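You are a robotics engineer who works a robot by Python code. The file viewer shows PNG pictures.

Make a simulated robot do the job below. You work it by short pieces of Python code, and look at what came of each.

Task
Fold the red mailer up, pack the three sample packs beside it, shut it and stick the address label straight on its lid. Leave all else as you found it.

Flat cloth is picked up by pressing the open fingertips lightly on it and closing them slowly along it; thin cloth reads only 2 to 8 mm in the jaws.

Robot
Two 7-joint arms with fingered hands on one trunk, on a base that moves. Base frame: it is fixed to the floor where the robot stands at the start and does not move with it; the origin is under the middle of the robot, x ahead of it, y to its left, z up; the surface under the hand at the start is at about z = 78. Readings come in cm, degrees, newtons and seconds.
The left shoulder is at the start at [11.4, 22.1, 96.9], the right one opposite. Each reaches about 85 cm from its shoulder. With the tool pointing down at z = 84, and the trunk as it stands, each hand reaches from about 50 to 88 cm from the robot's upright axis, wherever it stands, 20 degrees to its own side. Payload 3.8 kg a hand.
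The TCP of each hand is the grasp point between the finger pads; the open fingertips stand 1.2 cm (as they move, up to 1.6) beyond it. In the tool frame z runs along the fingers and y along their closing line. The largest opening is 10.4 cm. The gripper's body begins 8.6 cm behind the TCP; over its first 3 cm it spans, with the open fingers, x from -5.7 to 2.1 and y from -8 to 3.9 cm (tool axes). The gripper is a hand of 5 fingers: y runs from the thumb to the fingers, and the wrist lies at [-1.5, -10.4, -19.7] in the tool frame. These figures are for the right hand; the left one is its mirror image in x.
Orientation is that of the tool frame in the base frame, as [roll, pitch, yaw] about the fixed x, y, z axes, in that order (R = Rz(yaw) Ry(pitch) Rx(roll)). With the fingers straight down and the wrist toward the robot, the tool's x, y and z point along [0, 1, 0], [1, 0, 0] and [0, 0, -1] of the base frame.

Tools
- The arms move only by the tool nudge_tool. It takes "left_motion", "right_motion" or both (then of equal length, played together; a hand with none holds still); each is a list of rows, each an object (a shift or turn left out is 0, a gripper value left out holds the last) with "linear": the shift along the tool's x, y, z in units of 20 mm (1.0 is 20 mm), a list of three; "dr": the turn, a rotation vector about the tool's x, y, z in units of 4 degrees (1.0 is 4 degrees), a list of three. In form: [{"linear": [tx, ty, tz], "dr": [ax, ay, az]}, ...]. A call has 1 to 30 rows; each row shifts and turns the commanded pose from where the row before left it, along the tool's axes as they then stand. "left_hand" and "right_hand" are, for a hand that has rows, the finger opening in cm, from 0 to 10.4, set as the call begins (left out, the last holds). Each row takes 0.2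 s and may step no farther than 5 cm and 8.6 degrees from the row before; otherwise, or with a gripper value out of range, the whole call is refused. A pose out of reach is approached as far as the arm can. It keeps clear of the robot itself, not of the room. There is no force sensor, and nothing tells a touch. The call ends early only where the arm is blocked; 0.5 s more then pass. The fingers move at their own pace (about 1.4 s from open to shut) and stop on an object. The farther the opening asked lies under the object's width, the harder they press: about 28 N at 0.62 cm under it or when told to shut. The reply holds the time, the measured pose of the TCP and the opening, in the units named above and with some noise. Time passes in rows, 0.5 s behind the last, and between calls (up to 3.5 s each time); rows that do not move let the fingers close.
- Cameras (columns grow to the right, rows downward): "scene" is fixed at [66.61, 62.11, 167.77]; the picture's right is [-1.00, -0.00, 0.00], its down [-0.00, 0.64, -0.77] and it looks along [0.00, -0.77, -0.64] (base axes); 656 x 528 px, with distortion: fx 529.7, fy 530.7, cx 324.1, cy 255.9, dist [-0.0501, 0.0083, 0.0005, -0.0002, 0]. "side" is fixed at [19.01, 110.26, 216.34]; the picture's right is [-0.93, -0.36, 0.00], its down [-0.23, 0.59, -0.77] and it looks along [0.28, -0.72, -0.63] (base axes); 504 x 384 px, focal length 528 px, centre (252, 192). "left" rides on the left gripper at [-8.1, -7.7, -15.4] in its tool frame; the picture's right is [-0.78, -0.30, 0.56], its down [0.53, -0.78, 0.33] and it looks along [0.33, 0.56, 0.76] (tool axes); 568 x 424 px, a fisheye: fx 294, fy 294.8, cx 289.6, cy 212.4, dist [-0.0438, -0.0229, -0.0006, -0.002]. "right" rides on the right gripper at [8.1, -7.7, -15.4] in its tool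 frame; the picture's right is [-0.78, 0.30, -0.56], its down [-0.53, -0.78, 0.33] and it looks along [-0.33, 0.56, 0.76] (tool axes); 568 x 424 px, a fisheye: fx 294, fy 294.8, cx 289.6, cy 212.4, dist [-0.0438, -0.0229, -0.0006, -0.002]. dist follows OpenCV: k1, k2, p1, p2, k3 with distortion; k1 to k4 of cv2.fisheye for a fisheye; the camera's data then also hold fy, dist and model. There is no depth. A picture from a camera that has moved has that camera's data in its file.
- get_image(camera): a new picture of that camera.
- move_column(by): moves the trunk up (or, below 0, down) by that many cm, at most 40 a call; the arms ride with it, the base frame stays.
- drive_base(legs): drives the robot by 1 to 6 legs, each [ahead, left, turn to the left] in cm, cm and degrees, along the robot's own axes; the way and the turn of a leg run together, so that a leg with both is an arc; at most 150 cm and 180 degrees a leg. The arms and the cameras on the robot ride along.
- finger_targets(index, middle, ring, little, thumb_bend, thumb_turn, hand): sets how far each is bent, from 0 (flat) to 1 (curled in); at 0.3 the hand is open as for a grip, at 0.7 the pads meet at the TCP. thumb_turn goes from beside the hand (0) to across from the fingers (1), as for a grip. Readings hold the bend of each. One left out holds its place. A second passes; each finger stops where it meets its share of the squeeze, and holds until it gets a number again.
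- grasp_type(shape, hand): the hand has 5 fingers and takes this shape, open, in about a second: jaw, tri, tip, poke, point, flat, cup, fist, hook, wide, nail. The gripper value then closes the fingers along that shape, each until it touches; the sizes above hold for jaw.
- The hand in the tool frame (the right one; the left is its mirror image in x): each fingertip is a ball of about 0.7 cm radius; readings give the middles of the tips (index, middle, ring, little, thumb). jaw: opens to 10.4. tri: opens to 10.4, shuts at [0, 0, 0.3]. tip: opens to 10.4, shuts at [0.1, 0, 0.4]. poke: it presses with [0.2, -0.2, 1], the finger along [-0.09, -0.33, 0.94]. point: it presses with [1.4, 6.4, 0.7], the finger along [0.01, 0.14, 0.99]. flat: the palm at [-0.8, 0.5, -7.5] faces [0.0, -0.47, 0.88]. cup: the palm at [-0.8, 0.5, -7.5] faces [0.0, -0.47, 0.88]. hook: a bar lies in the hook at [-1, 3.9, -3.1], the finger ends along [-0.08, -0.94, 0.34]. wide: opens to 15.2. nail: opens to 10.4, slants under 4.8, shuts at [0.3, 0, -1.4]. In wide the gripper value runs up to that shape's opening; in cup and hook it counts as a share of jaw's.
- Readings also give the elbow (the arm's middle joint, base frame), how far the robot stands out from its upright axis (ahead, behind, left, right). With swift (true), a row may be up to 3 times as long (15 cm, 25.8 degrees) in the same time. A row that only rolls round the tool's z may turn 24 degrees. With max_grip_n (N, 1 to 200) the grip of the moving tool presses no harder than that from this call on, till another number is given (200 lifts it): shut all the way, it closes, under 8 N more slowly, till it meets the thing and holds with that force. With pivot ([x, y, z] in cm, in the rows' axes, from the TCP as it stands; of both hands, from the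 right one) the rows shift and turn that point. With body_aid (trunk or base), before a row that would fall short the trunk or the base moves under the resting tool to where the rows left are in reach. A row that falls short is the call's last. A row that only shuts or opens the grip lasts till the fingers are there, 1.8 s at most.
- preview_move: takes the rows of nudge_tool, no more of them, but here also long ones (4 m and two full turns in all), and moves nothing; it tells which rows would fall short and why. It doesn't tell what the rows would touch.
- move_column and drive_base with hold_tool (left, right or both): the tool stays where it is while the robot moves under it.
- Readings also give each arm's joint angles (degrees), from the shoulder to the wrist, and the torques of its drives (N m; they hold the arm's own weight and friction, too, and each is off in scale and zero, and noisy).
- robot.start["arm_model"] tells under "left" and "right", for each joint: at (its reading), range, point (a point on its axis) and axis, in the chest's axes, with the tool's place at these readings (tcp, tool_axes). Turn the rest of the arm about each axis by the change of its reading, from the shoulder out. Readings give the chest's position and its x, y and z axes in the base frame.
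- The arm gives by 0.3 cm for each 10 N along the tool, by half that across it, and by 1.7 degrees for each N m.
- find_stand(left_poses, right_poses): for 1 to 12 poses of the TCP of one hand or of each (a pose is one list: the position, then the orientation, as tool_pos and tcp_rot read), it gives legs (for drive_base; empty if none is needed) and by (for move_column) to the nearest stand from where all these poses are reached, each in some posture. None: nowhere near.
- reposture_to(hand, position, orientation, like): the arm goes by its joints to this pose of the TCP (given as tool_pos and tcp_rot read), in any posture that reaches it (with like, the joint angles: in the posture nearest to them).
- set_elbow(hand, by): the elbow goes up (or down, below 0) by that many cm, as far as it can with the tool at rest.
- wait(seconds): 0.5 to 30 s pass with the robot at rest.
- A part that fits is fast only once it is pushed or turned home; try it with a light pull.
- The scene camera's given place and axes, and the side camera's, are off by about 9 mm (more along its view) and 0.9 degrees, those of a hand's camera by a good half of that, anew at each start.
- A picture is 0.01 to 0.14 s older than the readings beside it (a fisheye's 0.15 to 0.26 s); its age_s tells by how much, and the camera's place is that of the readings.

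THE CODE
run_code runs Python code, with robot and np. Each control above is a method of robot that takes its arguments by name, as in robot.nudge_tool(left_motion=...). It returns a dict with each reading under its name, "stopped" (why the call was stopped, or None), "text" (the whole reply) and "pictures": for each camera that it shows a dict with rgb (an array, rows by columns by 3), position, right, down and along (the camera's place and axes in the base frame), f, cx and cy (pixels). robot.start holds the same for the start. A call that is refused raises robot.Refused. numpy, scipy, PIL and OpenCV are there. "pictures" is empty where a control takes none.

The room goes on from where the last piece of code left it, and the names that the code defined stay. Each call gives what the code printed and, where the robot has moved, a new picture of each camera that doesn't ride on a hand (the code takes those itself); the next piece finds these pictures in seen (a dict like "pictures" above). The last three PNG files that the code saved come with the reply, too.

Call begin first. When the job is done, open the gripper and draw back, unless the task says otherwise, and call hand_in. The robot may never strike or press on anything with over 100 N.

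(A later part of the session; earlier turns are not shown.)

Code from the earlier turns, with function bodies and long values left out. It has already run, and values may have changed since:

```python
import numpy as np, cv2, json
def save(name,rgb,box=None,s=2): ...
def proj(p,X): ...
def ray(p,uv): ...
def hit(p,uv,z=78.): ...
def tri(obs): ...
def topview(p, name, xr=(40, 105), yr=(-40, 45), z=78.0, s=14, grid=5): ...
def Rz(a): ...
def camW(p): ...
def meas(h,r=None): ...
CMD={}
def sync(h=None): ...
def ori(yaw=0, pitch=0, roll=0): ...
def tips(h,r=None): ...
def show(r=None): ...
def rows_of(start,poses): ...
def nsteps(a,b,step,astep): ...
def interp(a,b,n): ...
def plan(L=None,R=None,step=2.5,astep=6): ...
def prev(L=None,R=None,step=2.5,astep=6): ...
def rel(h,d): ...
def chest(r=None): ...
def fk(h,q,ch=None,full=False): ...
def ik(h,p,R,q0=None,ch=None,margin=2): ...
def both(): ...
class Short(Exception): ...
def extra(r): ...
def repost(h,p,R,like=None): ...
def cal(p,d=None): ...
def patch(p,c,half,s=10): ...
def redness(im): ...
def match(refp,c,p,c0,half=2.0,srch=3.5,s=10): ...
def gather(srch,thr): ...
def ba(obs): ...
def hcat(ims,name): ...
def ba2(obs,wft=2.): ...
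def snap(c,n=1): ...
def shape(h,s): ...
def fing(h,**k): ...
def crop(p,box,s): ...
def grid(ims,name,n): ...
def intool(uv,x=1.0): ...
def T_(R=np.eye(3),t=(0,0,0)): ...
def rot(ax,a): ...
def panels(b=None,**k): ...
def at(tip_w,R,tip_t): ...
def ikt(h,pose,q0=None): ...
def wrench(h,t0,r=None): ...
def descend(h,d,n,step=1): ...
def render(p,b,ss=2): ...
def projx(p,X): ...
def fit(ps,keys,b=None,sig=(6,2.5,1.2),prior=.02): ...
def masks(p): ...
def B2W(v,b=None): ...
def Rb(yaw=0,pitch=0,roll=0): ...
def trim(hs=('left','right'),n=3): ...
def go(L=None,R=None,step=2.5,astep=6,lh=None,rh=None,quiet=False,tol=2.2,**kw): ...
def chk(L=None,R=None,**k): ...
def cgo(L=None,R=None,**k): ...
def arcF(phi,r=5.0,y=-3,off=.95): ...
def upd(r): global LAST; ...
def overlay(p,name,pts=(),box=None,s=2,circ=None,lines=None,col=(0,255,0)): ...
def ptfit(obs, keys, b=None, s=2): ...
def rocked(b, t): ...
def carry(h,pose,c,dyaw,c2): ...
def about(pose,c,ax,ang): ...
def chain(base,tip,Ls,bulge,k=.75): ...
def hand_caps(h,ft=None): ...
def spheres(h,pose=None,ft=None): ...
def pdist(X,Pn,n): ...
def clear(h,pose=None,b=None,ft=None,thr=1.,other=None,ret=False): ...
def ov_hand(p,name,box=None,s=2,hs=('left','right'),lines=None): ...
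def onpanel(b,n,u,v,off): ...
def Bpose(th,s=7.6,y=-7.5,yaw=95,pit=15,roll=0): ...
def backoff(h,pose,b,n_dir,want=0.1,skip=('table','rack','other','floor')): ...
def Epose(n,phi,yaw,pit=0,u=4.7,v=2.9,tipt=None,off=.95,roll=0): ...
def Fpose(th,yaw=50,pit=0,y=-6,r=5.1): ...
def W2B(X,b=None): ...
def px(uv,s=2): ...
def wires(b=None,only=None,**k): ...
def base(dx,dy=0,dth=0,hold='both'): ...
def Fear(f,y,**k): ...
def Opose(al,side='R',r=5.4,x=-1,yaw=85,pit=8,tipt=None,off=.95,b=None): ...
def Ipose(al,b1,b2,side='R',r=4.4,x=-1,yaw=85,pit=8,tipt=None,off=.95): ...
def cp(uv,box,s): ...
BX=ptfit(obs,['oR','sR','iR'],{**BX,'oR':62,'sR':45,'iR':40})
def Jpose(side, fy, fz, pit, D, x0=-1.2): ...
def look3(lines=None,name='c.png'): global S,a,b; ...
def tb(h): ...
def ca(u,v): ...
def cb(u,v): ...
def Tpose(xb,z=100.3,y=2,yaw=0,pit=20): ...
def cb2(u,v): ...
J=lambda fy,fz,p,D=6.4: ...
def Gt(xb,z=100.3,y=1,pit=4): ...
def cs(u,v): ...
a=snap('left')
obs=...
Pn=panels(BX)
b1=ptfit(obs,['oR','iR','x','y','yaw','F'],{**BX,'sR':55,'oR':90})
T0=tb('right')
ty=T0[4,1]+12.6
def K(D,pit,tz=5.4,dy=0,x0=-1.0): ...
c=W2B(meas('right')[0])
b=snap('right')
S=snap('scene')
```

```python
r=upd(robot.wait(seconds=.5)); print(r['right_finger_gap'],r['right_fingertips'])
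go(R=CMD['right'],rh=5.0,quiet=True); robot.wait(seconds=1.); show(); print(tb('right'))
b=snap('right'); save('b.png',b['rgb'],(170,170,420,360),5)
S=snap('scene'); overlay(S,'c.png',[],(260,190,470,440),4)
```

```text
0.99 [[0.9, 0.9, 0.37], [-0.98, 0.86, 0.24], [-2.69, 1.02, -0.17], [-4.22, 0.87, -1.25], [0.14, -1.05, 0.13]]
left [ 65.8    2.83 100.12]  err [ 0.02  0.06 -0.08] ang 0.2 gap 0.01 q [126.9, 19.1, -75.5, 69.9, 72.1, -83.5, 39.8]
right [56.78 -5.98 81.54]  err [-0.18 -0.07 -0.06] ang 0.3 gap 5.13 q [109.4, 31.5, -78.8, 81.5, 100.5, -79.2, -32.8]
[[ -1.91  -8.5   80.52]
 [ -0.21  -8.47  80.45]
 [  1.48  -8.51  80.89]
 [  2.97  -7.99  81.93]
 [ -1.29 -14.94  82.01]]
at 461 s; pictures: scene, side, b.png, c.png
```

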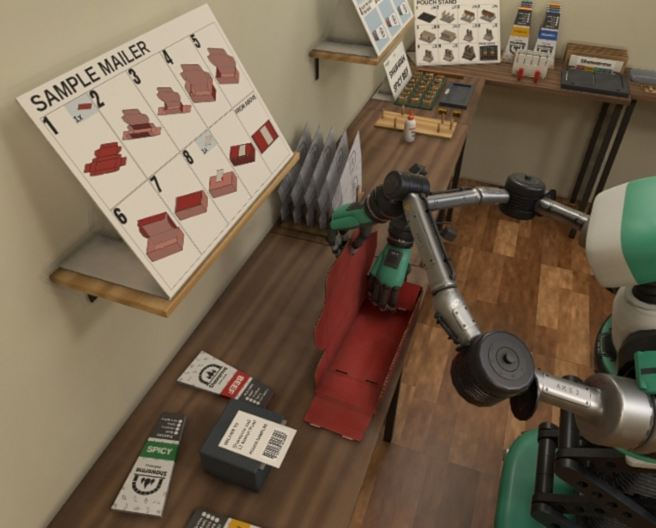

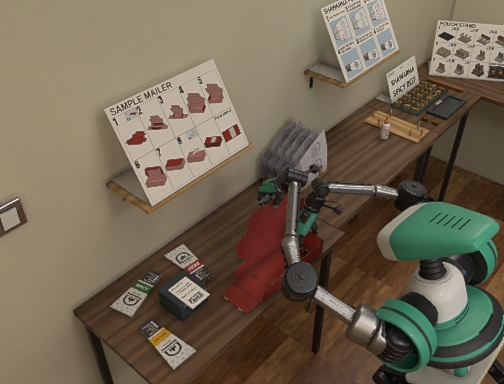

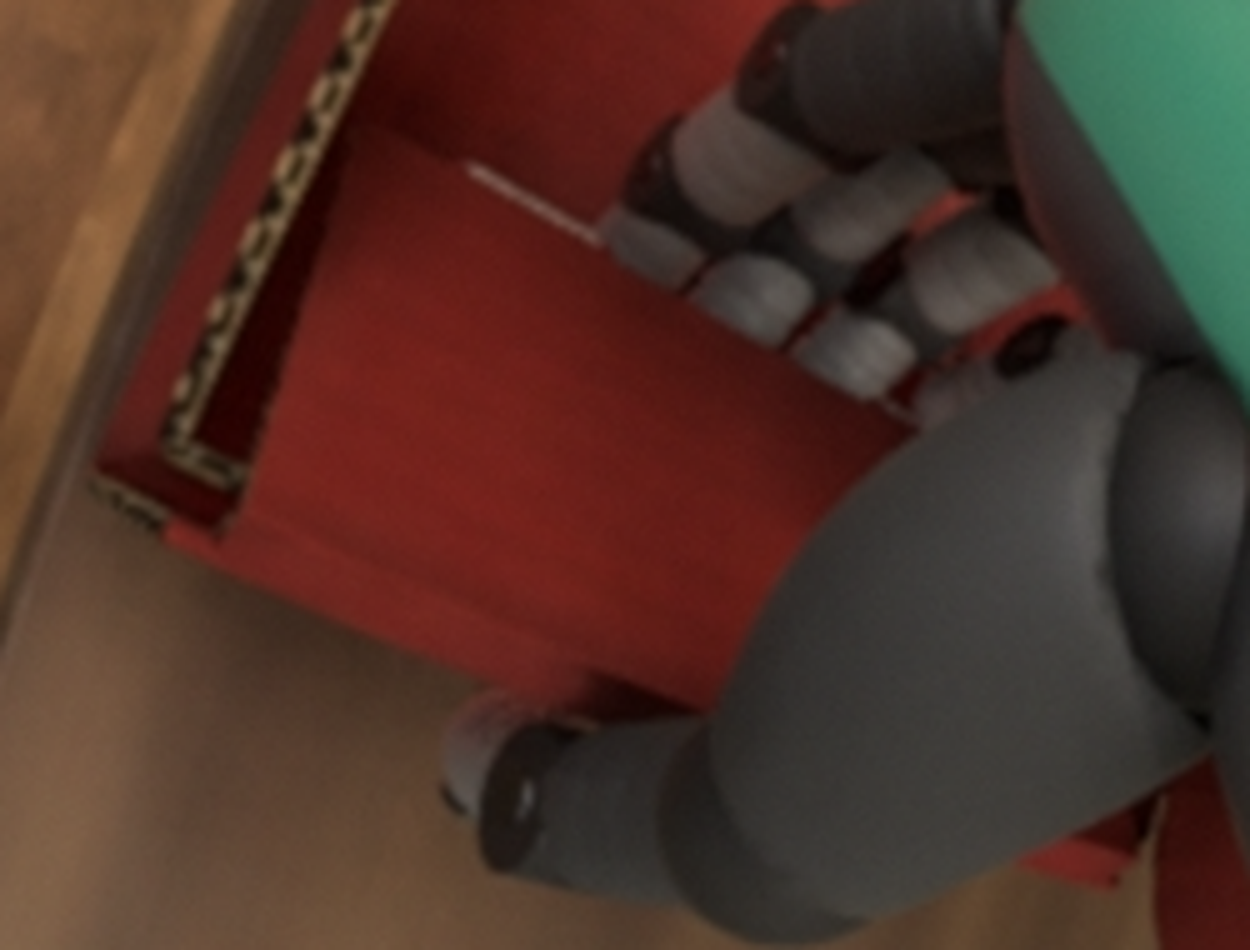

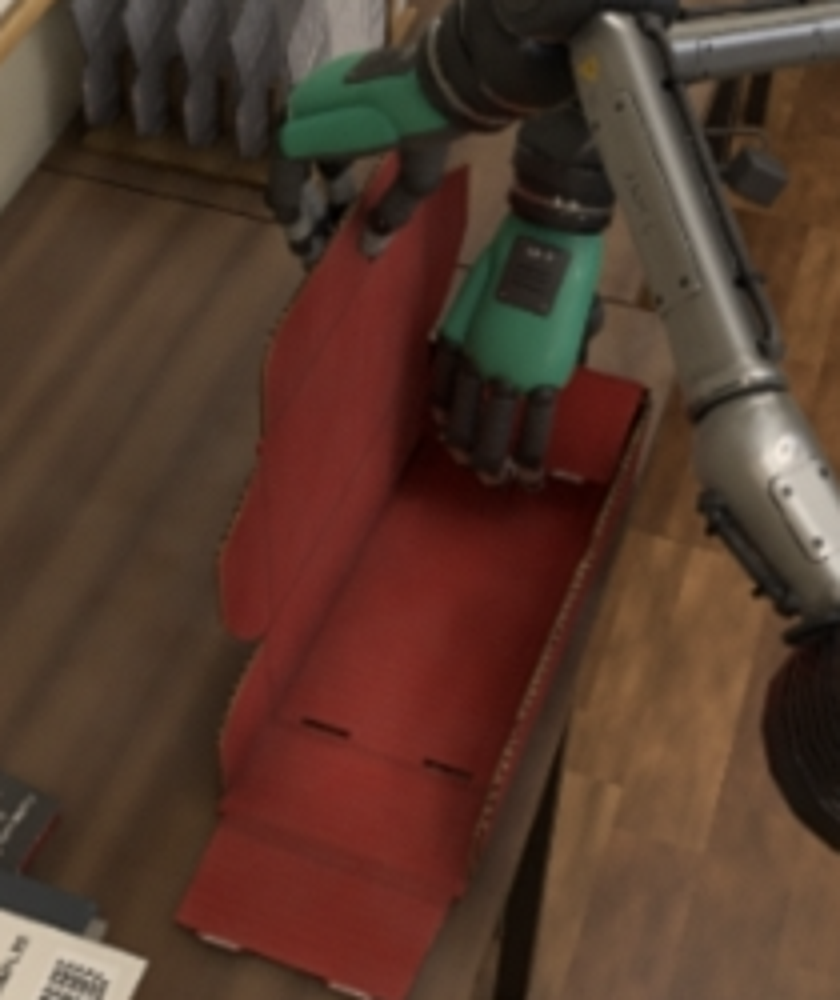

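```python
a=snap('left')
obs=[(b,cb2(95,480),'floor',('v',0)),(b,cb2(165,532),'oR',('v',1)),(b,cb2(175,445),'F',('v',2)),(b,cb2(360,118),'iR',('v',1)),(b,cb2(380,0),'F',1),
(S,cs(178,920),'iL',('v',1)),(S,cs(465,897),'oL',('v',2)),(S,cs(466,165),'wR',('v',5)),(S,cs(255,640),'B',('v',2))]
b1=ptfit(obs,['oR','iR','x','y','yaw','F','B','lid'],{**BX,'sR':45,'oR':82,'yaw':-2})
overlay(b,'b.png',lines=wires(b1)); overlay(a,'a.png',lines=wires(b1)); overlay(S,'c.png',[],(260,190,470,450),4,lines=wires(b1))
```

```text
{'oR': 84.55, 'iR': 88.37, 'x': 58.52, 'y': 4.75, 'yaw': -2.34, 'F': 87.35, 'B': 81.87, 'lid': 6.03} [-0.2 -1.8  1.2  0.7 -0.3  1.2 -1.1 -0.8 -0.3 -1.1  1.5 -0.5  0.3  0.2 -0.7  0.2 -1.3]
at 461 s; pictures: b.png, a.png, c.png
```

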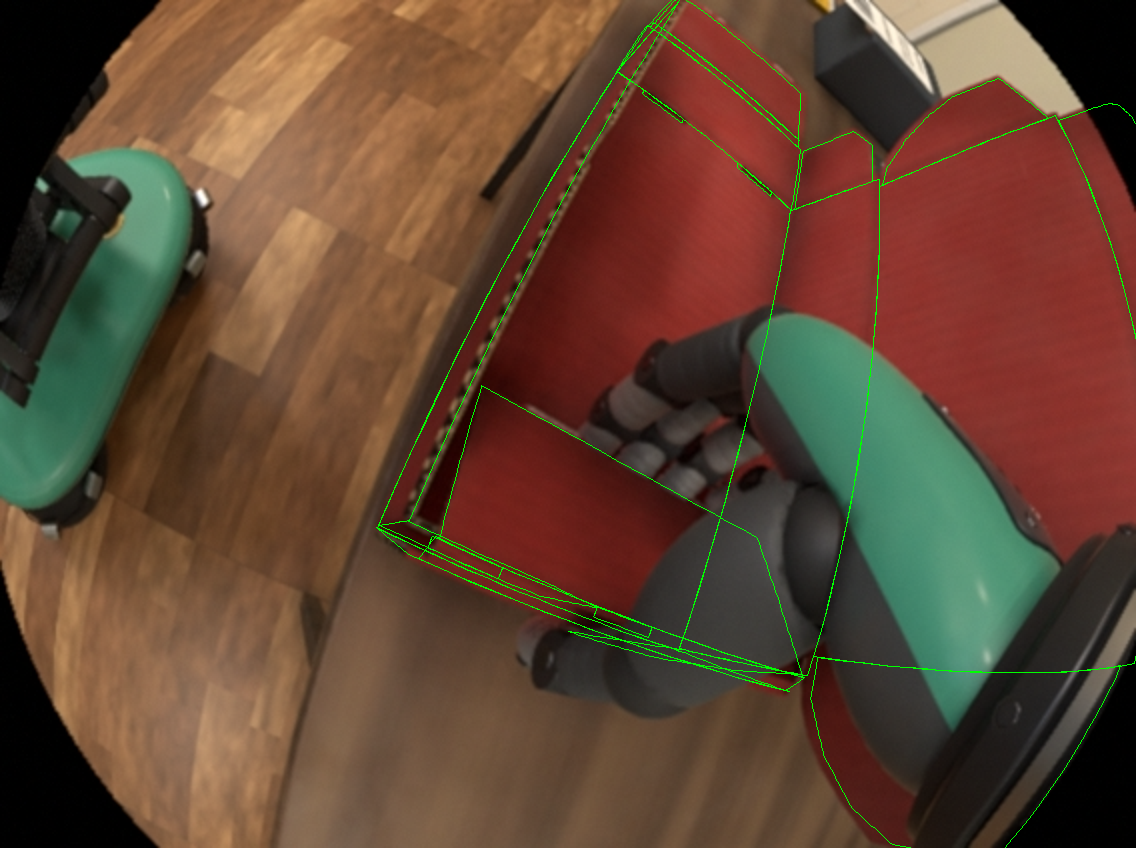

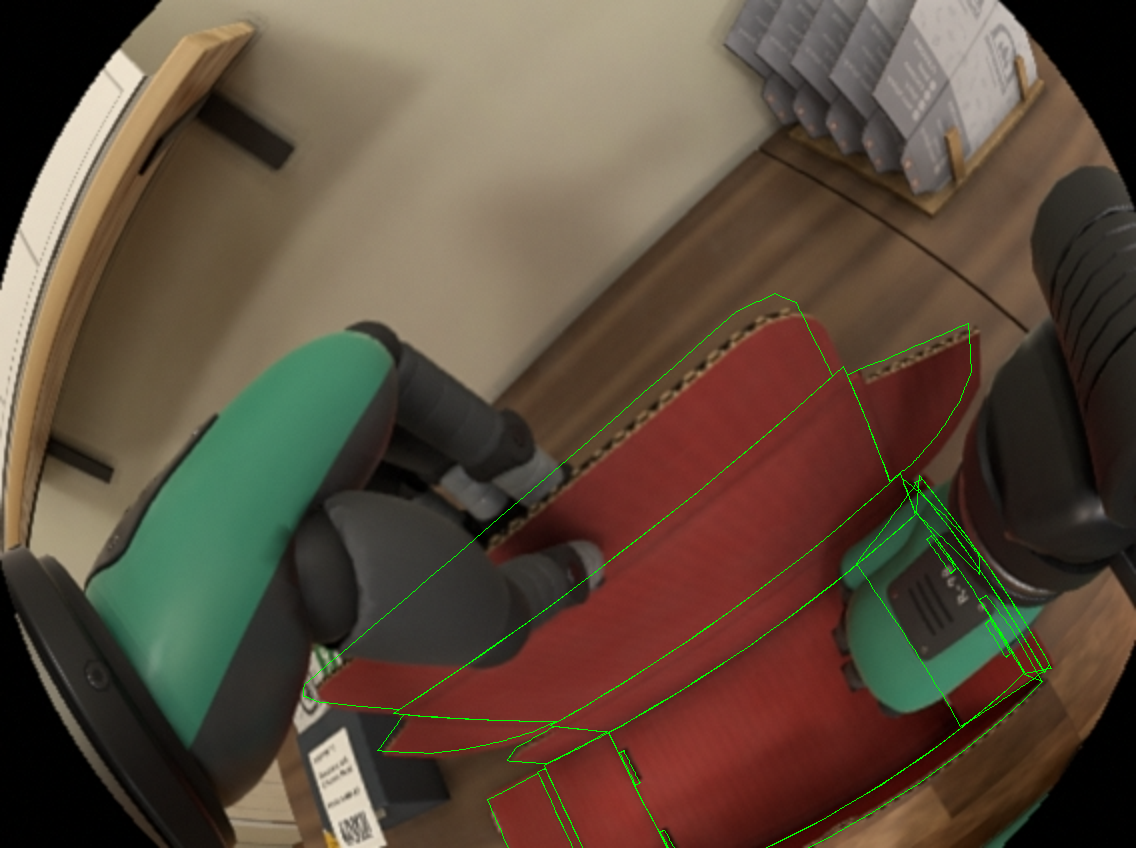

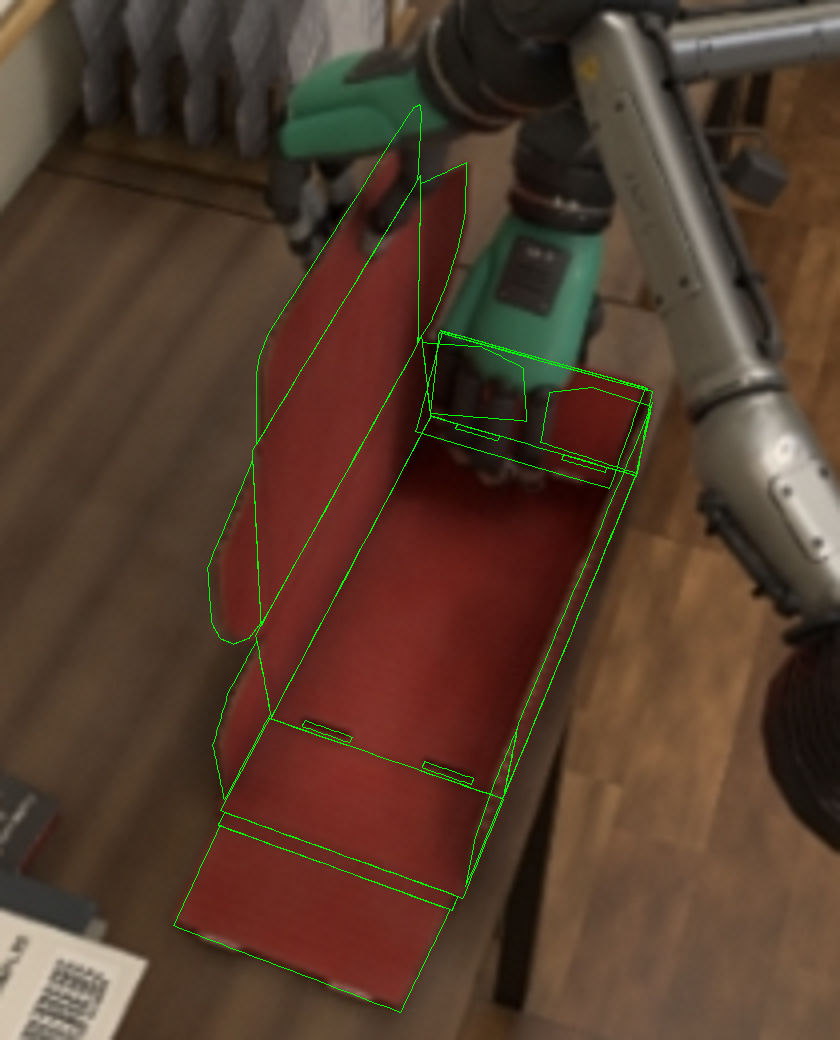

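```python
BX.update(b1); T0=tb('right'); print(T0, W2B(CMD['left'][0]))
ty=-1.6
def K(D,pit,tz=5.4,dy=0,x0=-.8):
    return at(B2W([x0,-12.6+ty+dy,78.13+tz]),Rb(90,pit),[0,-D/2,.25])
go(R=K(9.2,-9,4.1),rh=7.9,step=.5,astep=3,quiet=True); robot.wait(seconds=.4); print(tb('right'))
go(R=K(9.2,22,4.3),step=.8,astep=4,quiet=True); print(tb('right'))
go(R=K(6.0,25,4.4),rh=4.6,step=.6,astep=4,quiet=True); robot.wait(seconds=.4); print(tb('right'))
go(R=K(6.0,2,5.2,.3),step=.4,astep=3,quiet=True); print(tb('right'))
show()
b=snap('right'); save('b.png',b['rgb'],(170,170,420,360),5)
S=snap('scene'); overlay(S,'c.png',[],(260,190,470,450),4,lines=wires(BX))
```

```text
[[ -1.63  -7.7   80.52]
 [  0.06  -7.82  80.45]
 [  1.74  -8.01  80.89]
 [  3.28  -7.63  81.93]
 [ -1.6  -14.17  82.01]] [  7.34  -1.68 100.2 ]
Traceback (most recent call last):
  File "code105", line 5, in <module>
    go(R=K(9.2,-9,4.1),rh=7.9,step=.5,astep=3,quiet=True); robot.wait(seconds=.4); print(tb('right'))
                                                           ~~~~~~~~~~^^^^^^^^^^^^
Refused: 0.4 is not a number from 0.5 to 30
at 463 s; pictures: scene, side
```

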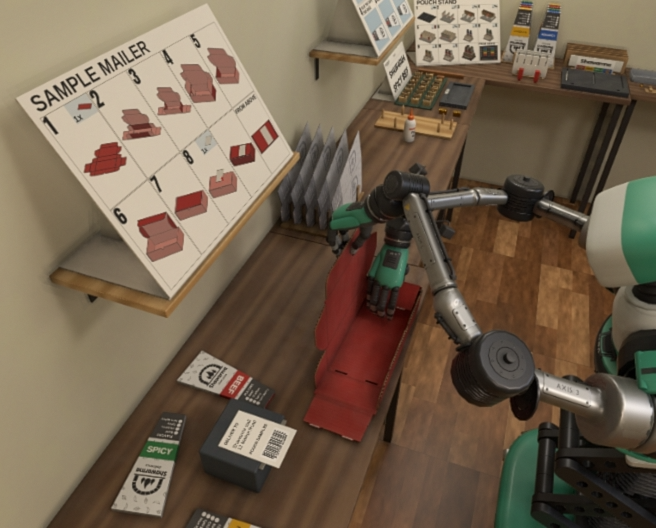

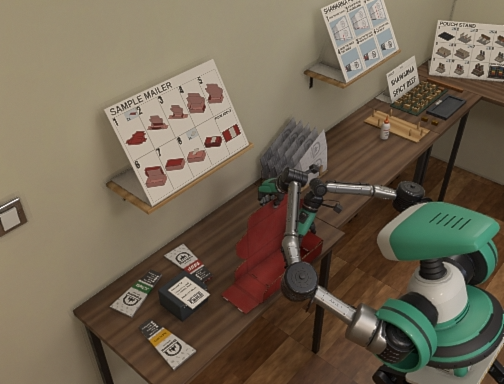

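```python
def wait(s=.5): return upd(robot.wait(seconds=max(.5,s)))
wait(); print(tb('right'))
go(R=K(9.2,22,4.3),step=.8,astep=4,quiet=True); print(tb('right'))
b=snap('right'); save('a.png',b['rgb'],(170,170,420,360),5)
go(R=K(6.0,25,4.4),rh=4.6,step=.6,astep=4,quiet=True); wait(); print(tb('right'))
go(R=K(6.0,2,5.2,.3),step=.4,astep=3,quiet=True); print(tb('right'))
show()
b=snap('right'); save('b.png',b['rgb'],(170,170,420,360),5)
S=snap('scene'); overlay(S,'c.png',[],(260,190,470,450),4,lines=wires(BX))
```

```text
[[ -1.43  -5.07  80.6 ]
 [  0.25  -5.08  80.58]
 [  1.92  -5.03  80.96]
 [  3.49  -4.74  82.3 ]
 [ -0.82 -14.32  82.2 ]]
[[ -1.47  -5.55  85.7 ]
 [  0.21  -5.55  85.68]
 [  1.88  -5.71  86.04]
 [  3.45  -6.16  87.33]
 [ -0.94 -14.43  82.15]]
[[ -1.43  -8.82  84.63]
 [  0.36  -8.77  84.63]
 [  1.91  -8.61  85.06]
 [  3.46  -9.15  86.23]
 [ -0.82 -14.33  82.2 ]]
[[ -1.41  -7.93  83.31]
 [  0.37  -7.99  83.4 ]
 [  1.92  -7.79  83.68]
 [  3.47  -7.84  84.96]
 [ -0.78 -14.07  83.27]]
left [ 65.82   2.88 100.13]  err [ 0.04  0.11 -0.07] ang 0.2 gap 0.01 q [128.1, 18.9, -74.8, 69.6, 72.1, -84.6, 39.5]
right [57.32 -6.16 83.66]  err [ 0.04 -0.04 -0.02] ang 0.2 gap 4.61 q [106.4, 36.8, -72.1, 82.3, 110.4, -75.3, -43.7]
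at 469 s; pictures: scene, side, a.png, b.png, c.png
```

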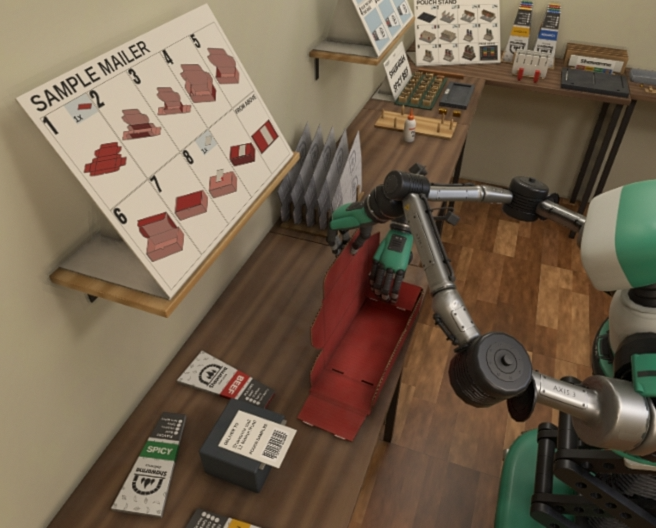

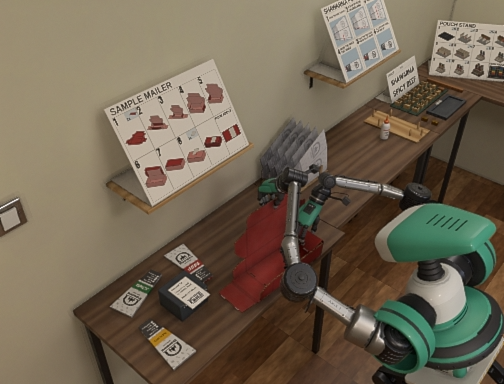

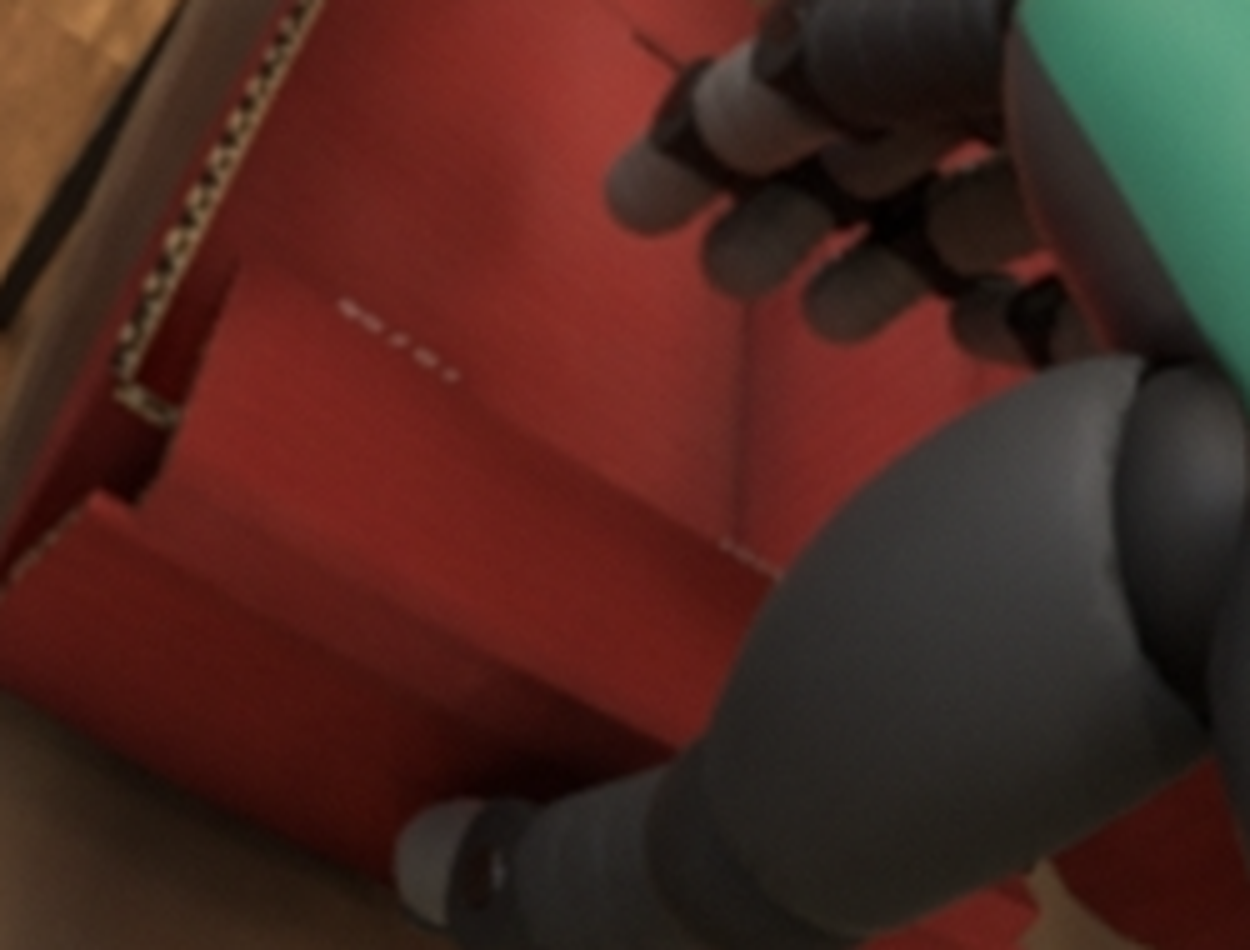

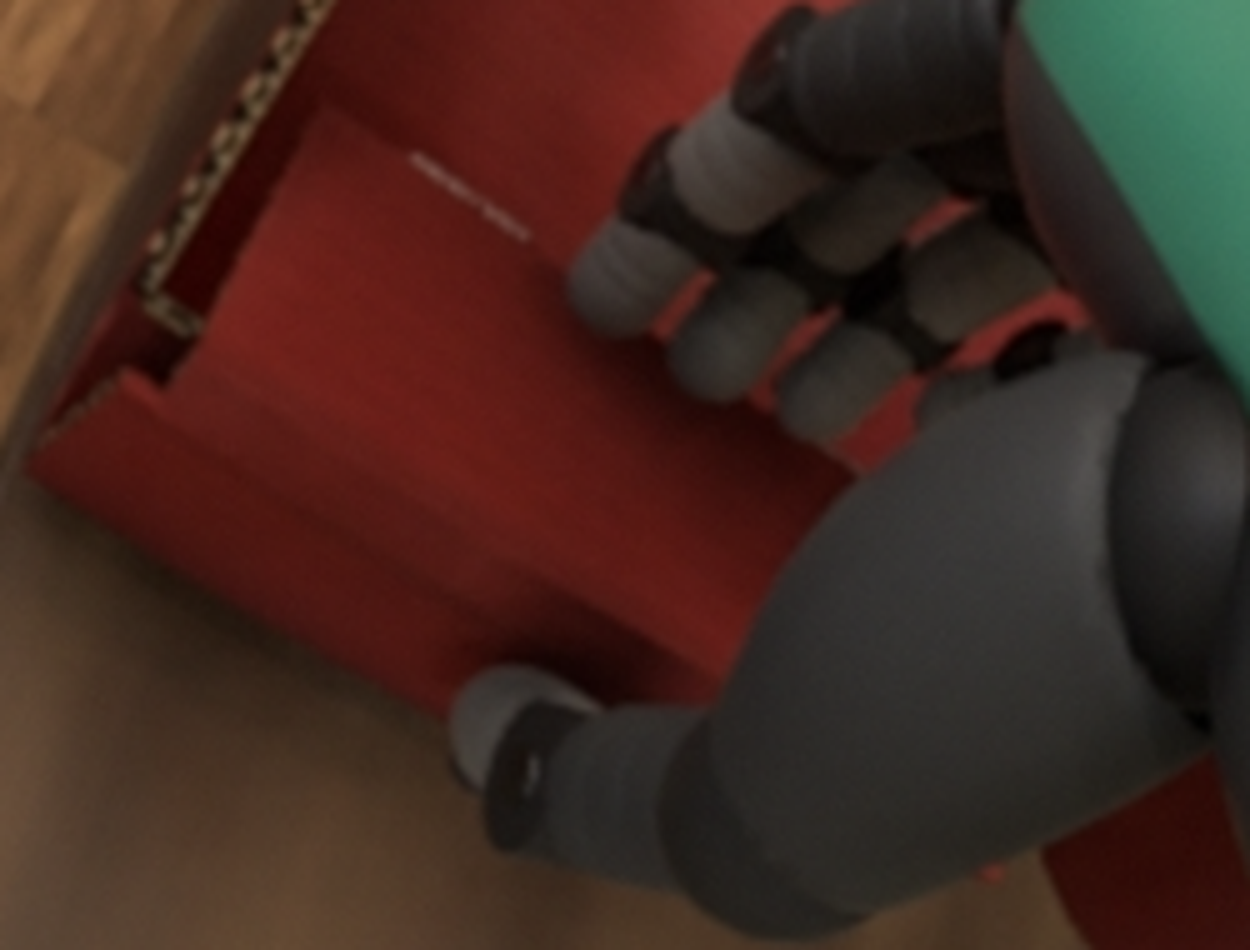

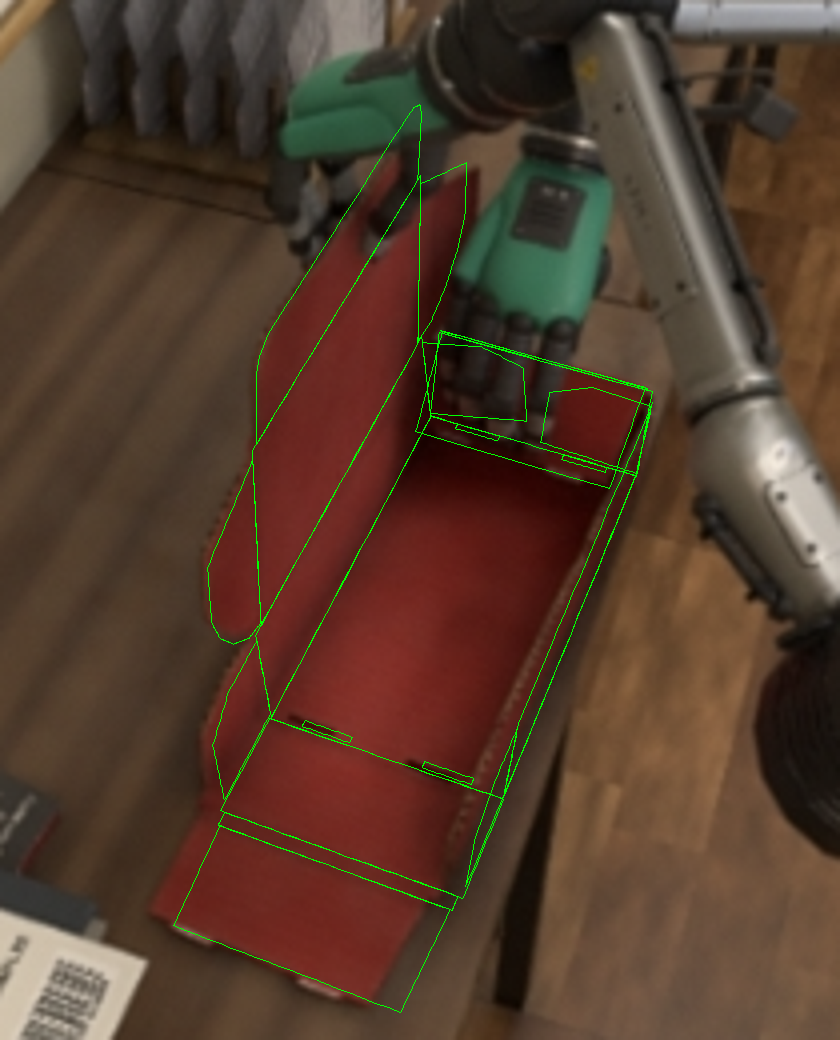

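```python
BX.update(yaw=-4.3,x=58.9,y=4.9); print(tb('right'))
go(L=rel('left',[-1.8,0,0]),step=.4,quiet=True)
ty=-1.35
go(R=K(6.0,0,5.3,.5),step=.25,astep=3,quiet=True); print(tb('right'))
show()
b=snap('right'); save('b.png',b['rgb'],(170,170,420,360),5)
S=snap('scene'); overlay(S,'c.png',[],(260,190,470,450),4,lines=wires(BX,B=88,lid=4))
```

```text
[[ -1.51  -8.16  83.31]
 [  0.27  -8.15  83.4 ]
 [  1.82  -7.9   83.68]
 [  3.37  -7.89  84.96]
 [ -0.66 -14.26  83.27]]
[[ -1.37  -7.53  83.09]
 [  0.41  -7.57  83.19]
 [  1.96  -7.37  83.46]
 [  3.51  -7.36  84.75]
 [ -0.78 -13.92  83.12]]
left [ 64.03   2.76 100.26]  err [ 0.05 -0.01  0.06] ang 0.2 gap 0.01 q [127.9, 21.1, -74.2, 75.0, 72.1, -86.2, 42.3]
right [57.4  -5.54 83.55]  err [ 0.08 -0.08 -0.13] ang 0.1 gap 4.63 q [107.4, 35.6, -73.1, 82.5, 108.2, -75.1, -40.4]
at 472 s; pictures: scene, side, b.png, c.png
```

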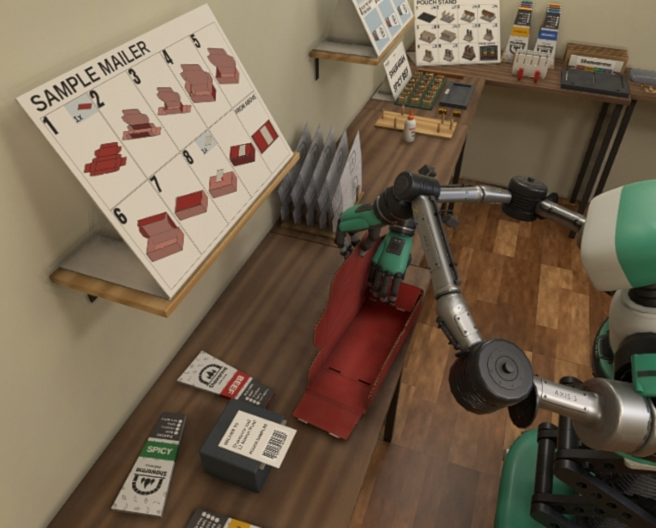

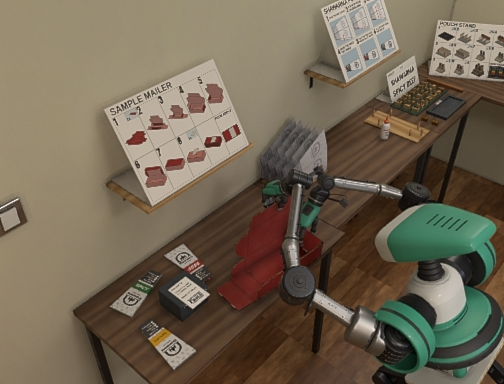

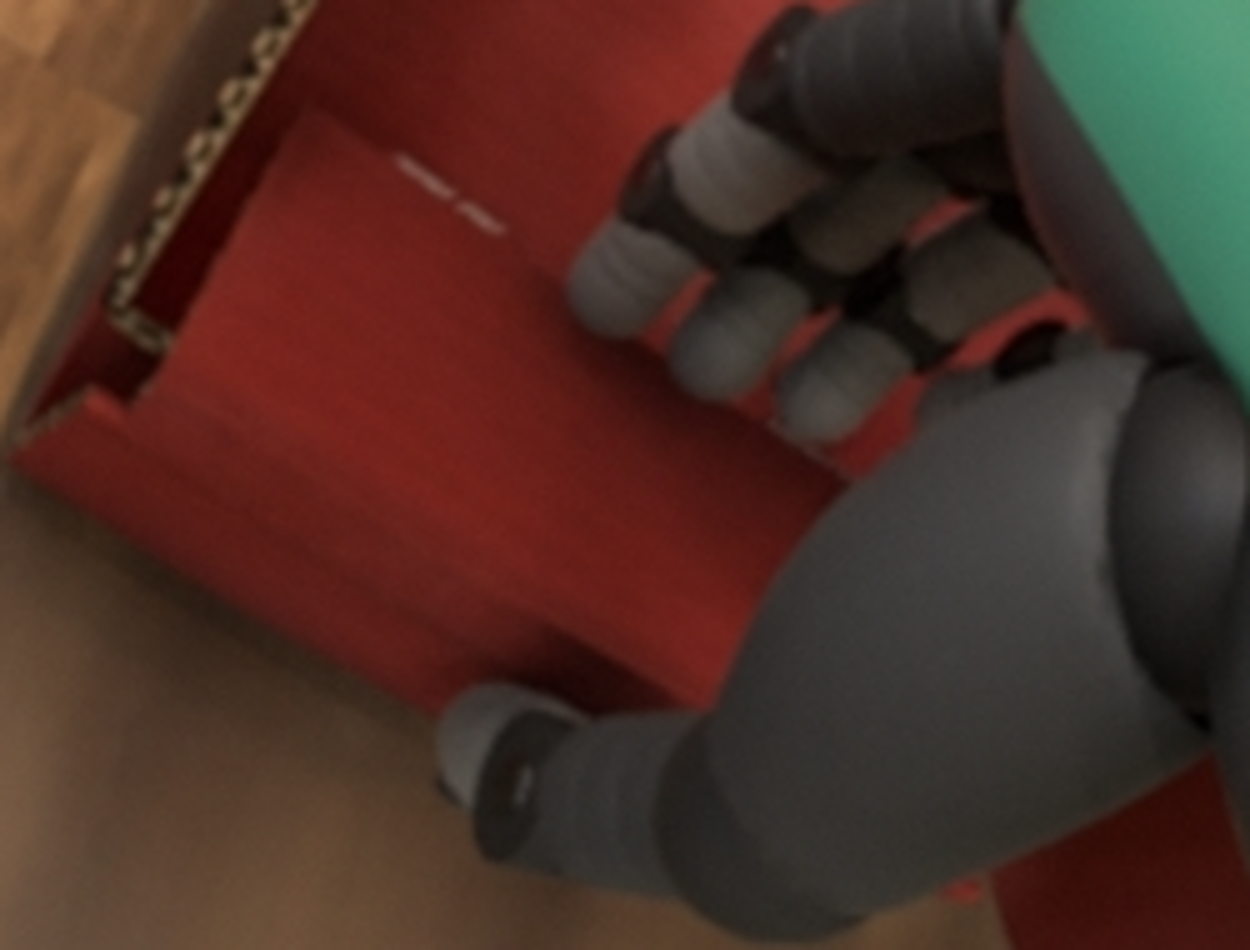

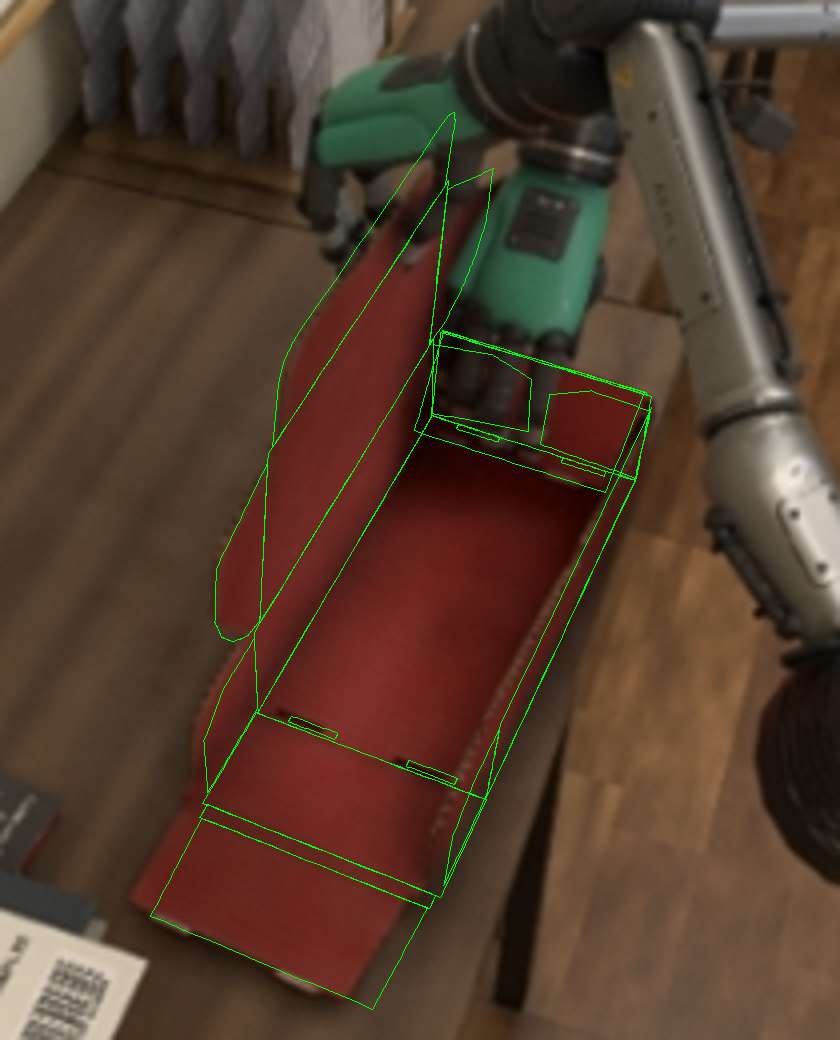

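```python
p,Rm=CMD['left']
go(L=(p,rot('z',6)@Rm),astep=1.5,quiet=True)
b=snap('right'); save('a.png',b['rgb'],(170,170,420,360),5)
go(R=K(6.0,0,5.3,.9),step=.2,astep=3,quiet=True); print(tb('right'))
show()
b=snap('right'); save('b.png',b['rgb'],(170,170,420,360),5)
S=snap('scene'); overlay(S,'c.png',[],(260,190,470,450),4,lines=wires(BX,B=88,lid=4))
```

```text
[[ -1.45  -7.26  83.07]
 [  0.33  -7.31  83.17]
 [  1.88  -7.11  83.44]
 [  3.43  -7.1   84.73]
 [ -0.77 -13.44  83.2 ]]
left [ 64.09   3.05 100.34]  err [0.11 0.28 0.14] ang 0.3 gap 0.01 q [128.8, 19.9, -75.0, 74.2, 70.3, -88.7, 47.6]
right [57.34 -5.27 83.53]  err [-0.01 -0.21 -0.15] ang 0.1 gap 4.6 q [107.4, 35.3, -73.2, 82.4, 108.0, -75.0, -40.1]
at 474 s; pictures: scene, side, a.png, b.png, c.png
```

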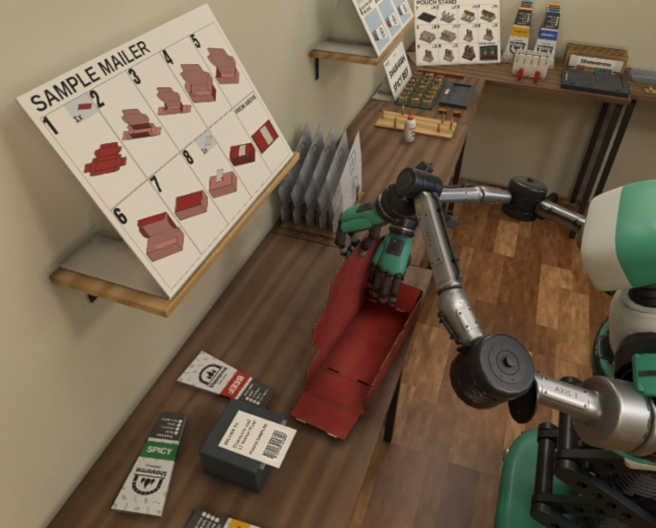

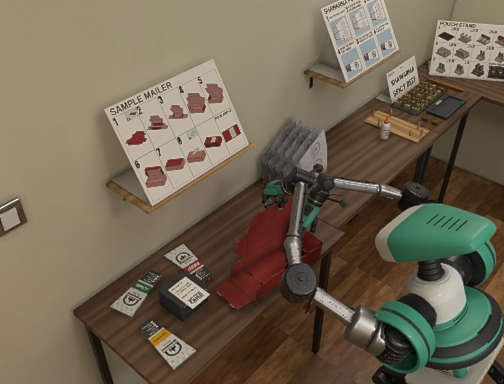

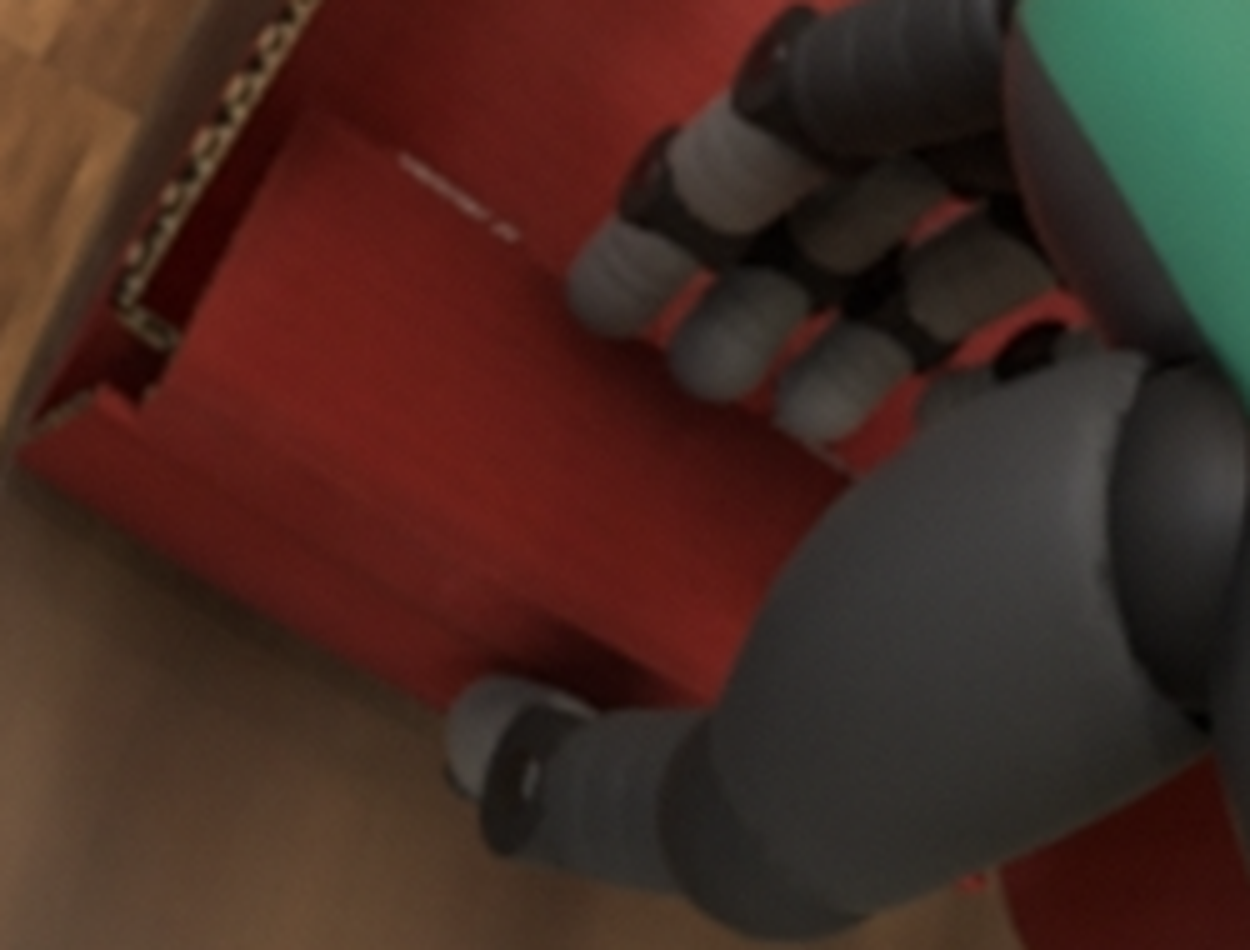

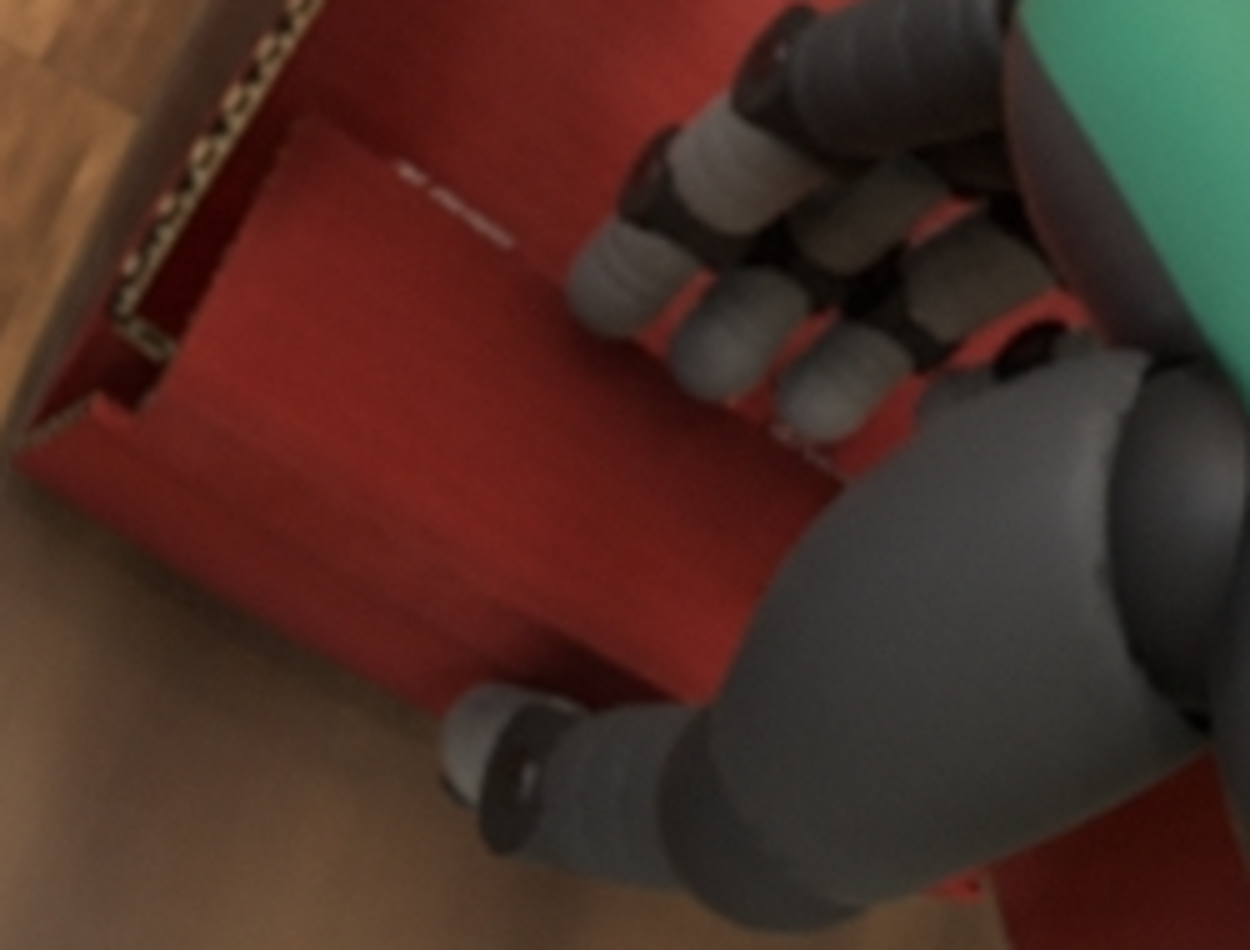

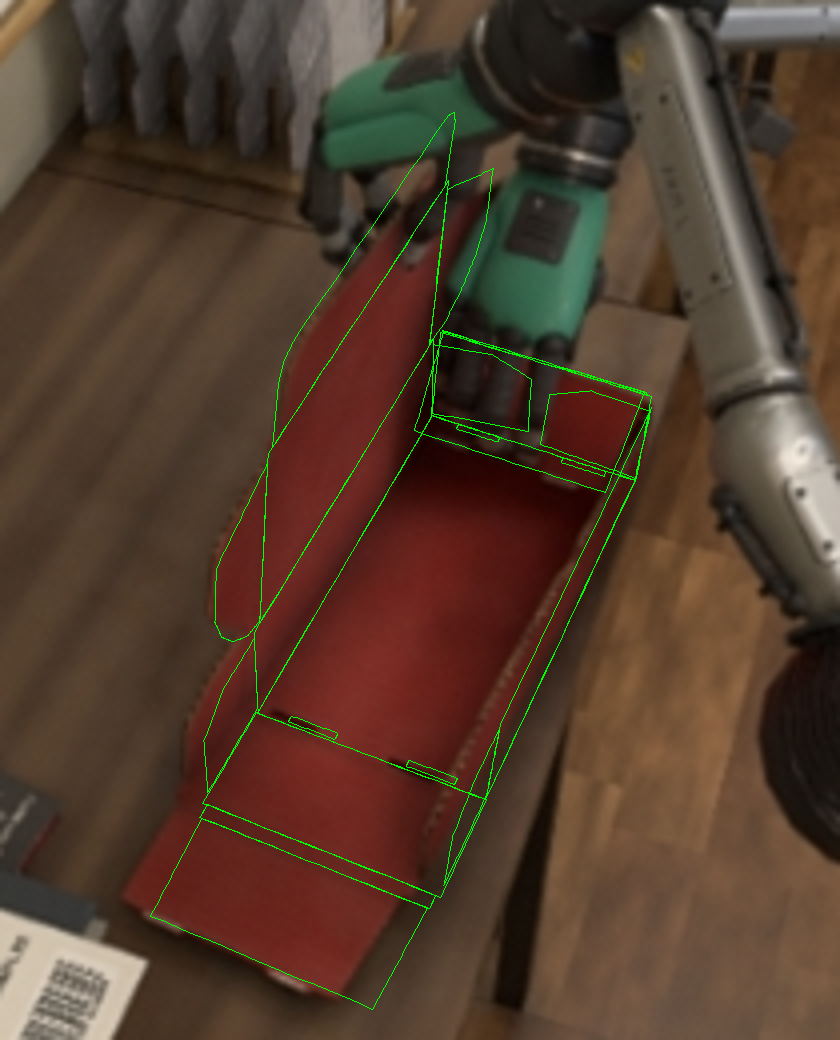

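```python
go(L=rel('left',[.9,0,0]),step=.3,quiet=True)
b=snap('right'); save('a.png',b['rgb'],(170,170,420,360),5)
go(L=rel('left',[.8,0,0]),step=.3,quiet=True)
show()
b=snap('right'); save('b.png',b['rgb'],(170,170,420,360),5)
S=snap('scene'); overlay(S,'c.png',[],(260,190,470,450),4,lines=wires(BX,B=86,lid=4))
```

```text
left [ 65.64   2.87 100.22]  err [-0.04  0.1   0.02] ang 0.6 gap 0.01 q [128.6, 17.7, -75.0, 69.2, 70.0, -87.4, 44.8]
right [57.24 -5.28 83.71]  err [-0.11 -0.22  0.03] ang 0.2 gap 4.57 q [107.4, 35.2, -73.1, 82.4, 108.0, -74.9, -40.2]
at 476 s; pictures: scene, side, a.png, b.png, c.png
```

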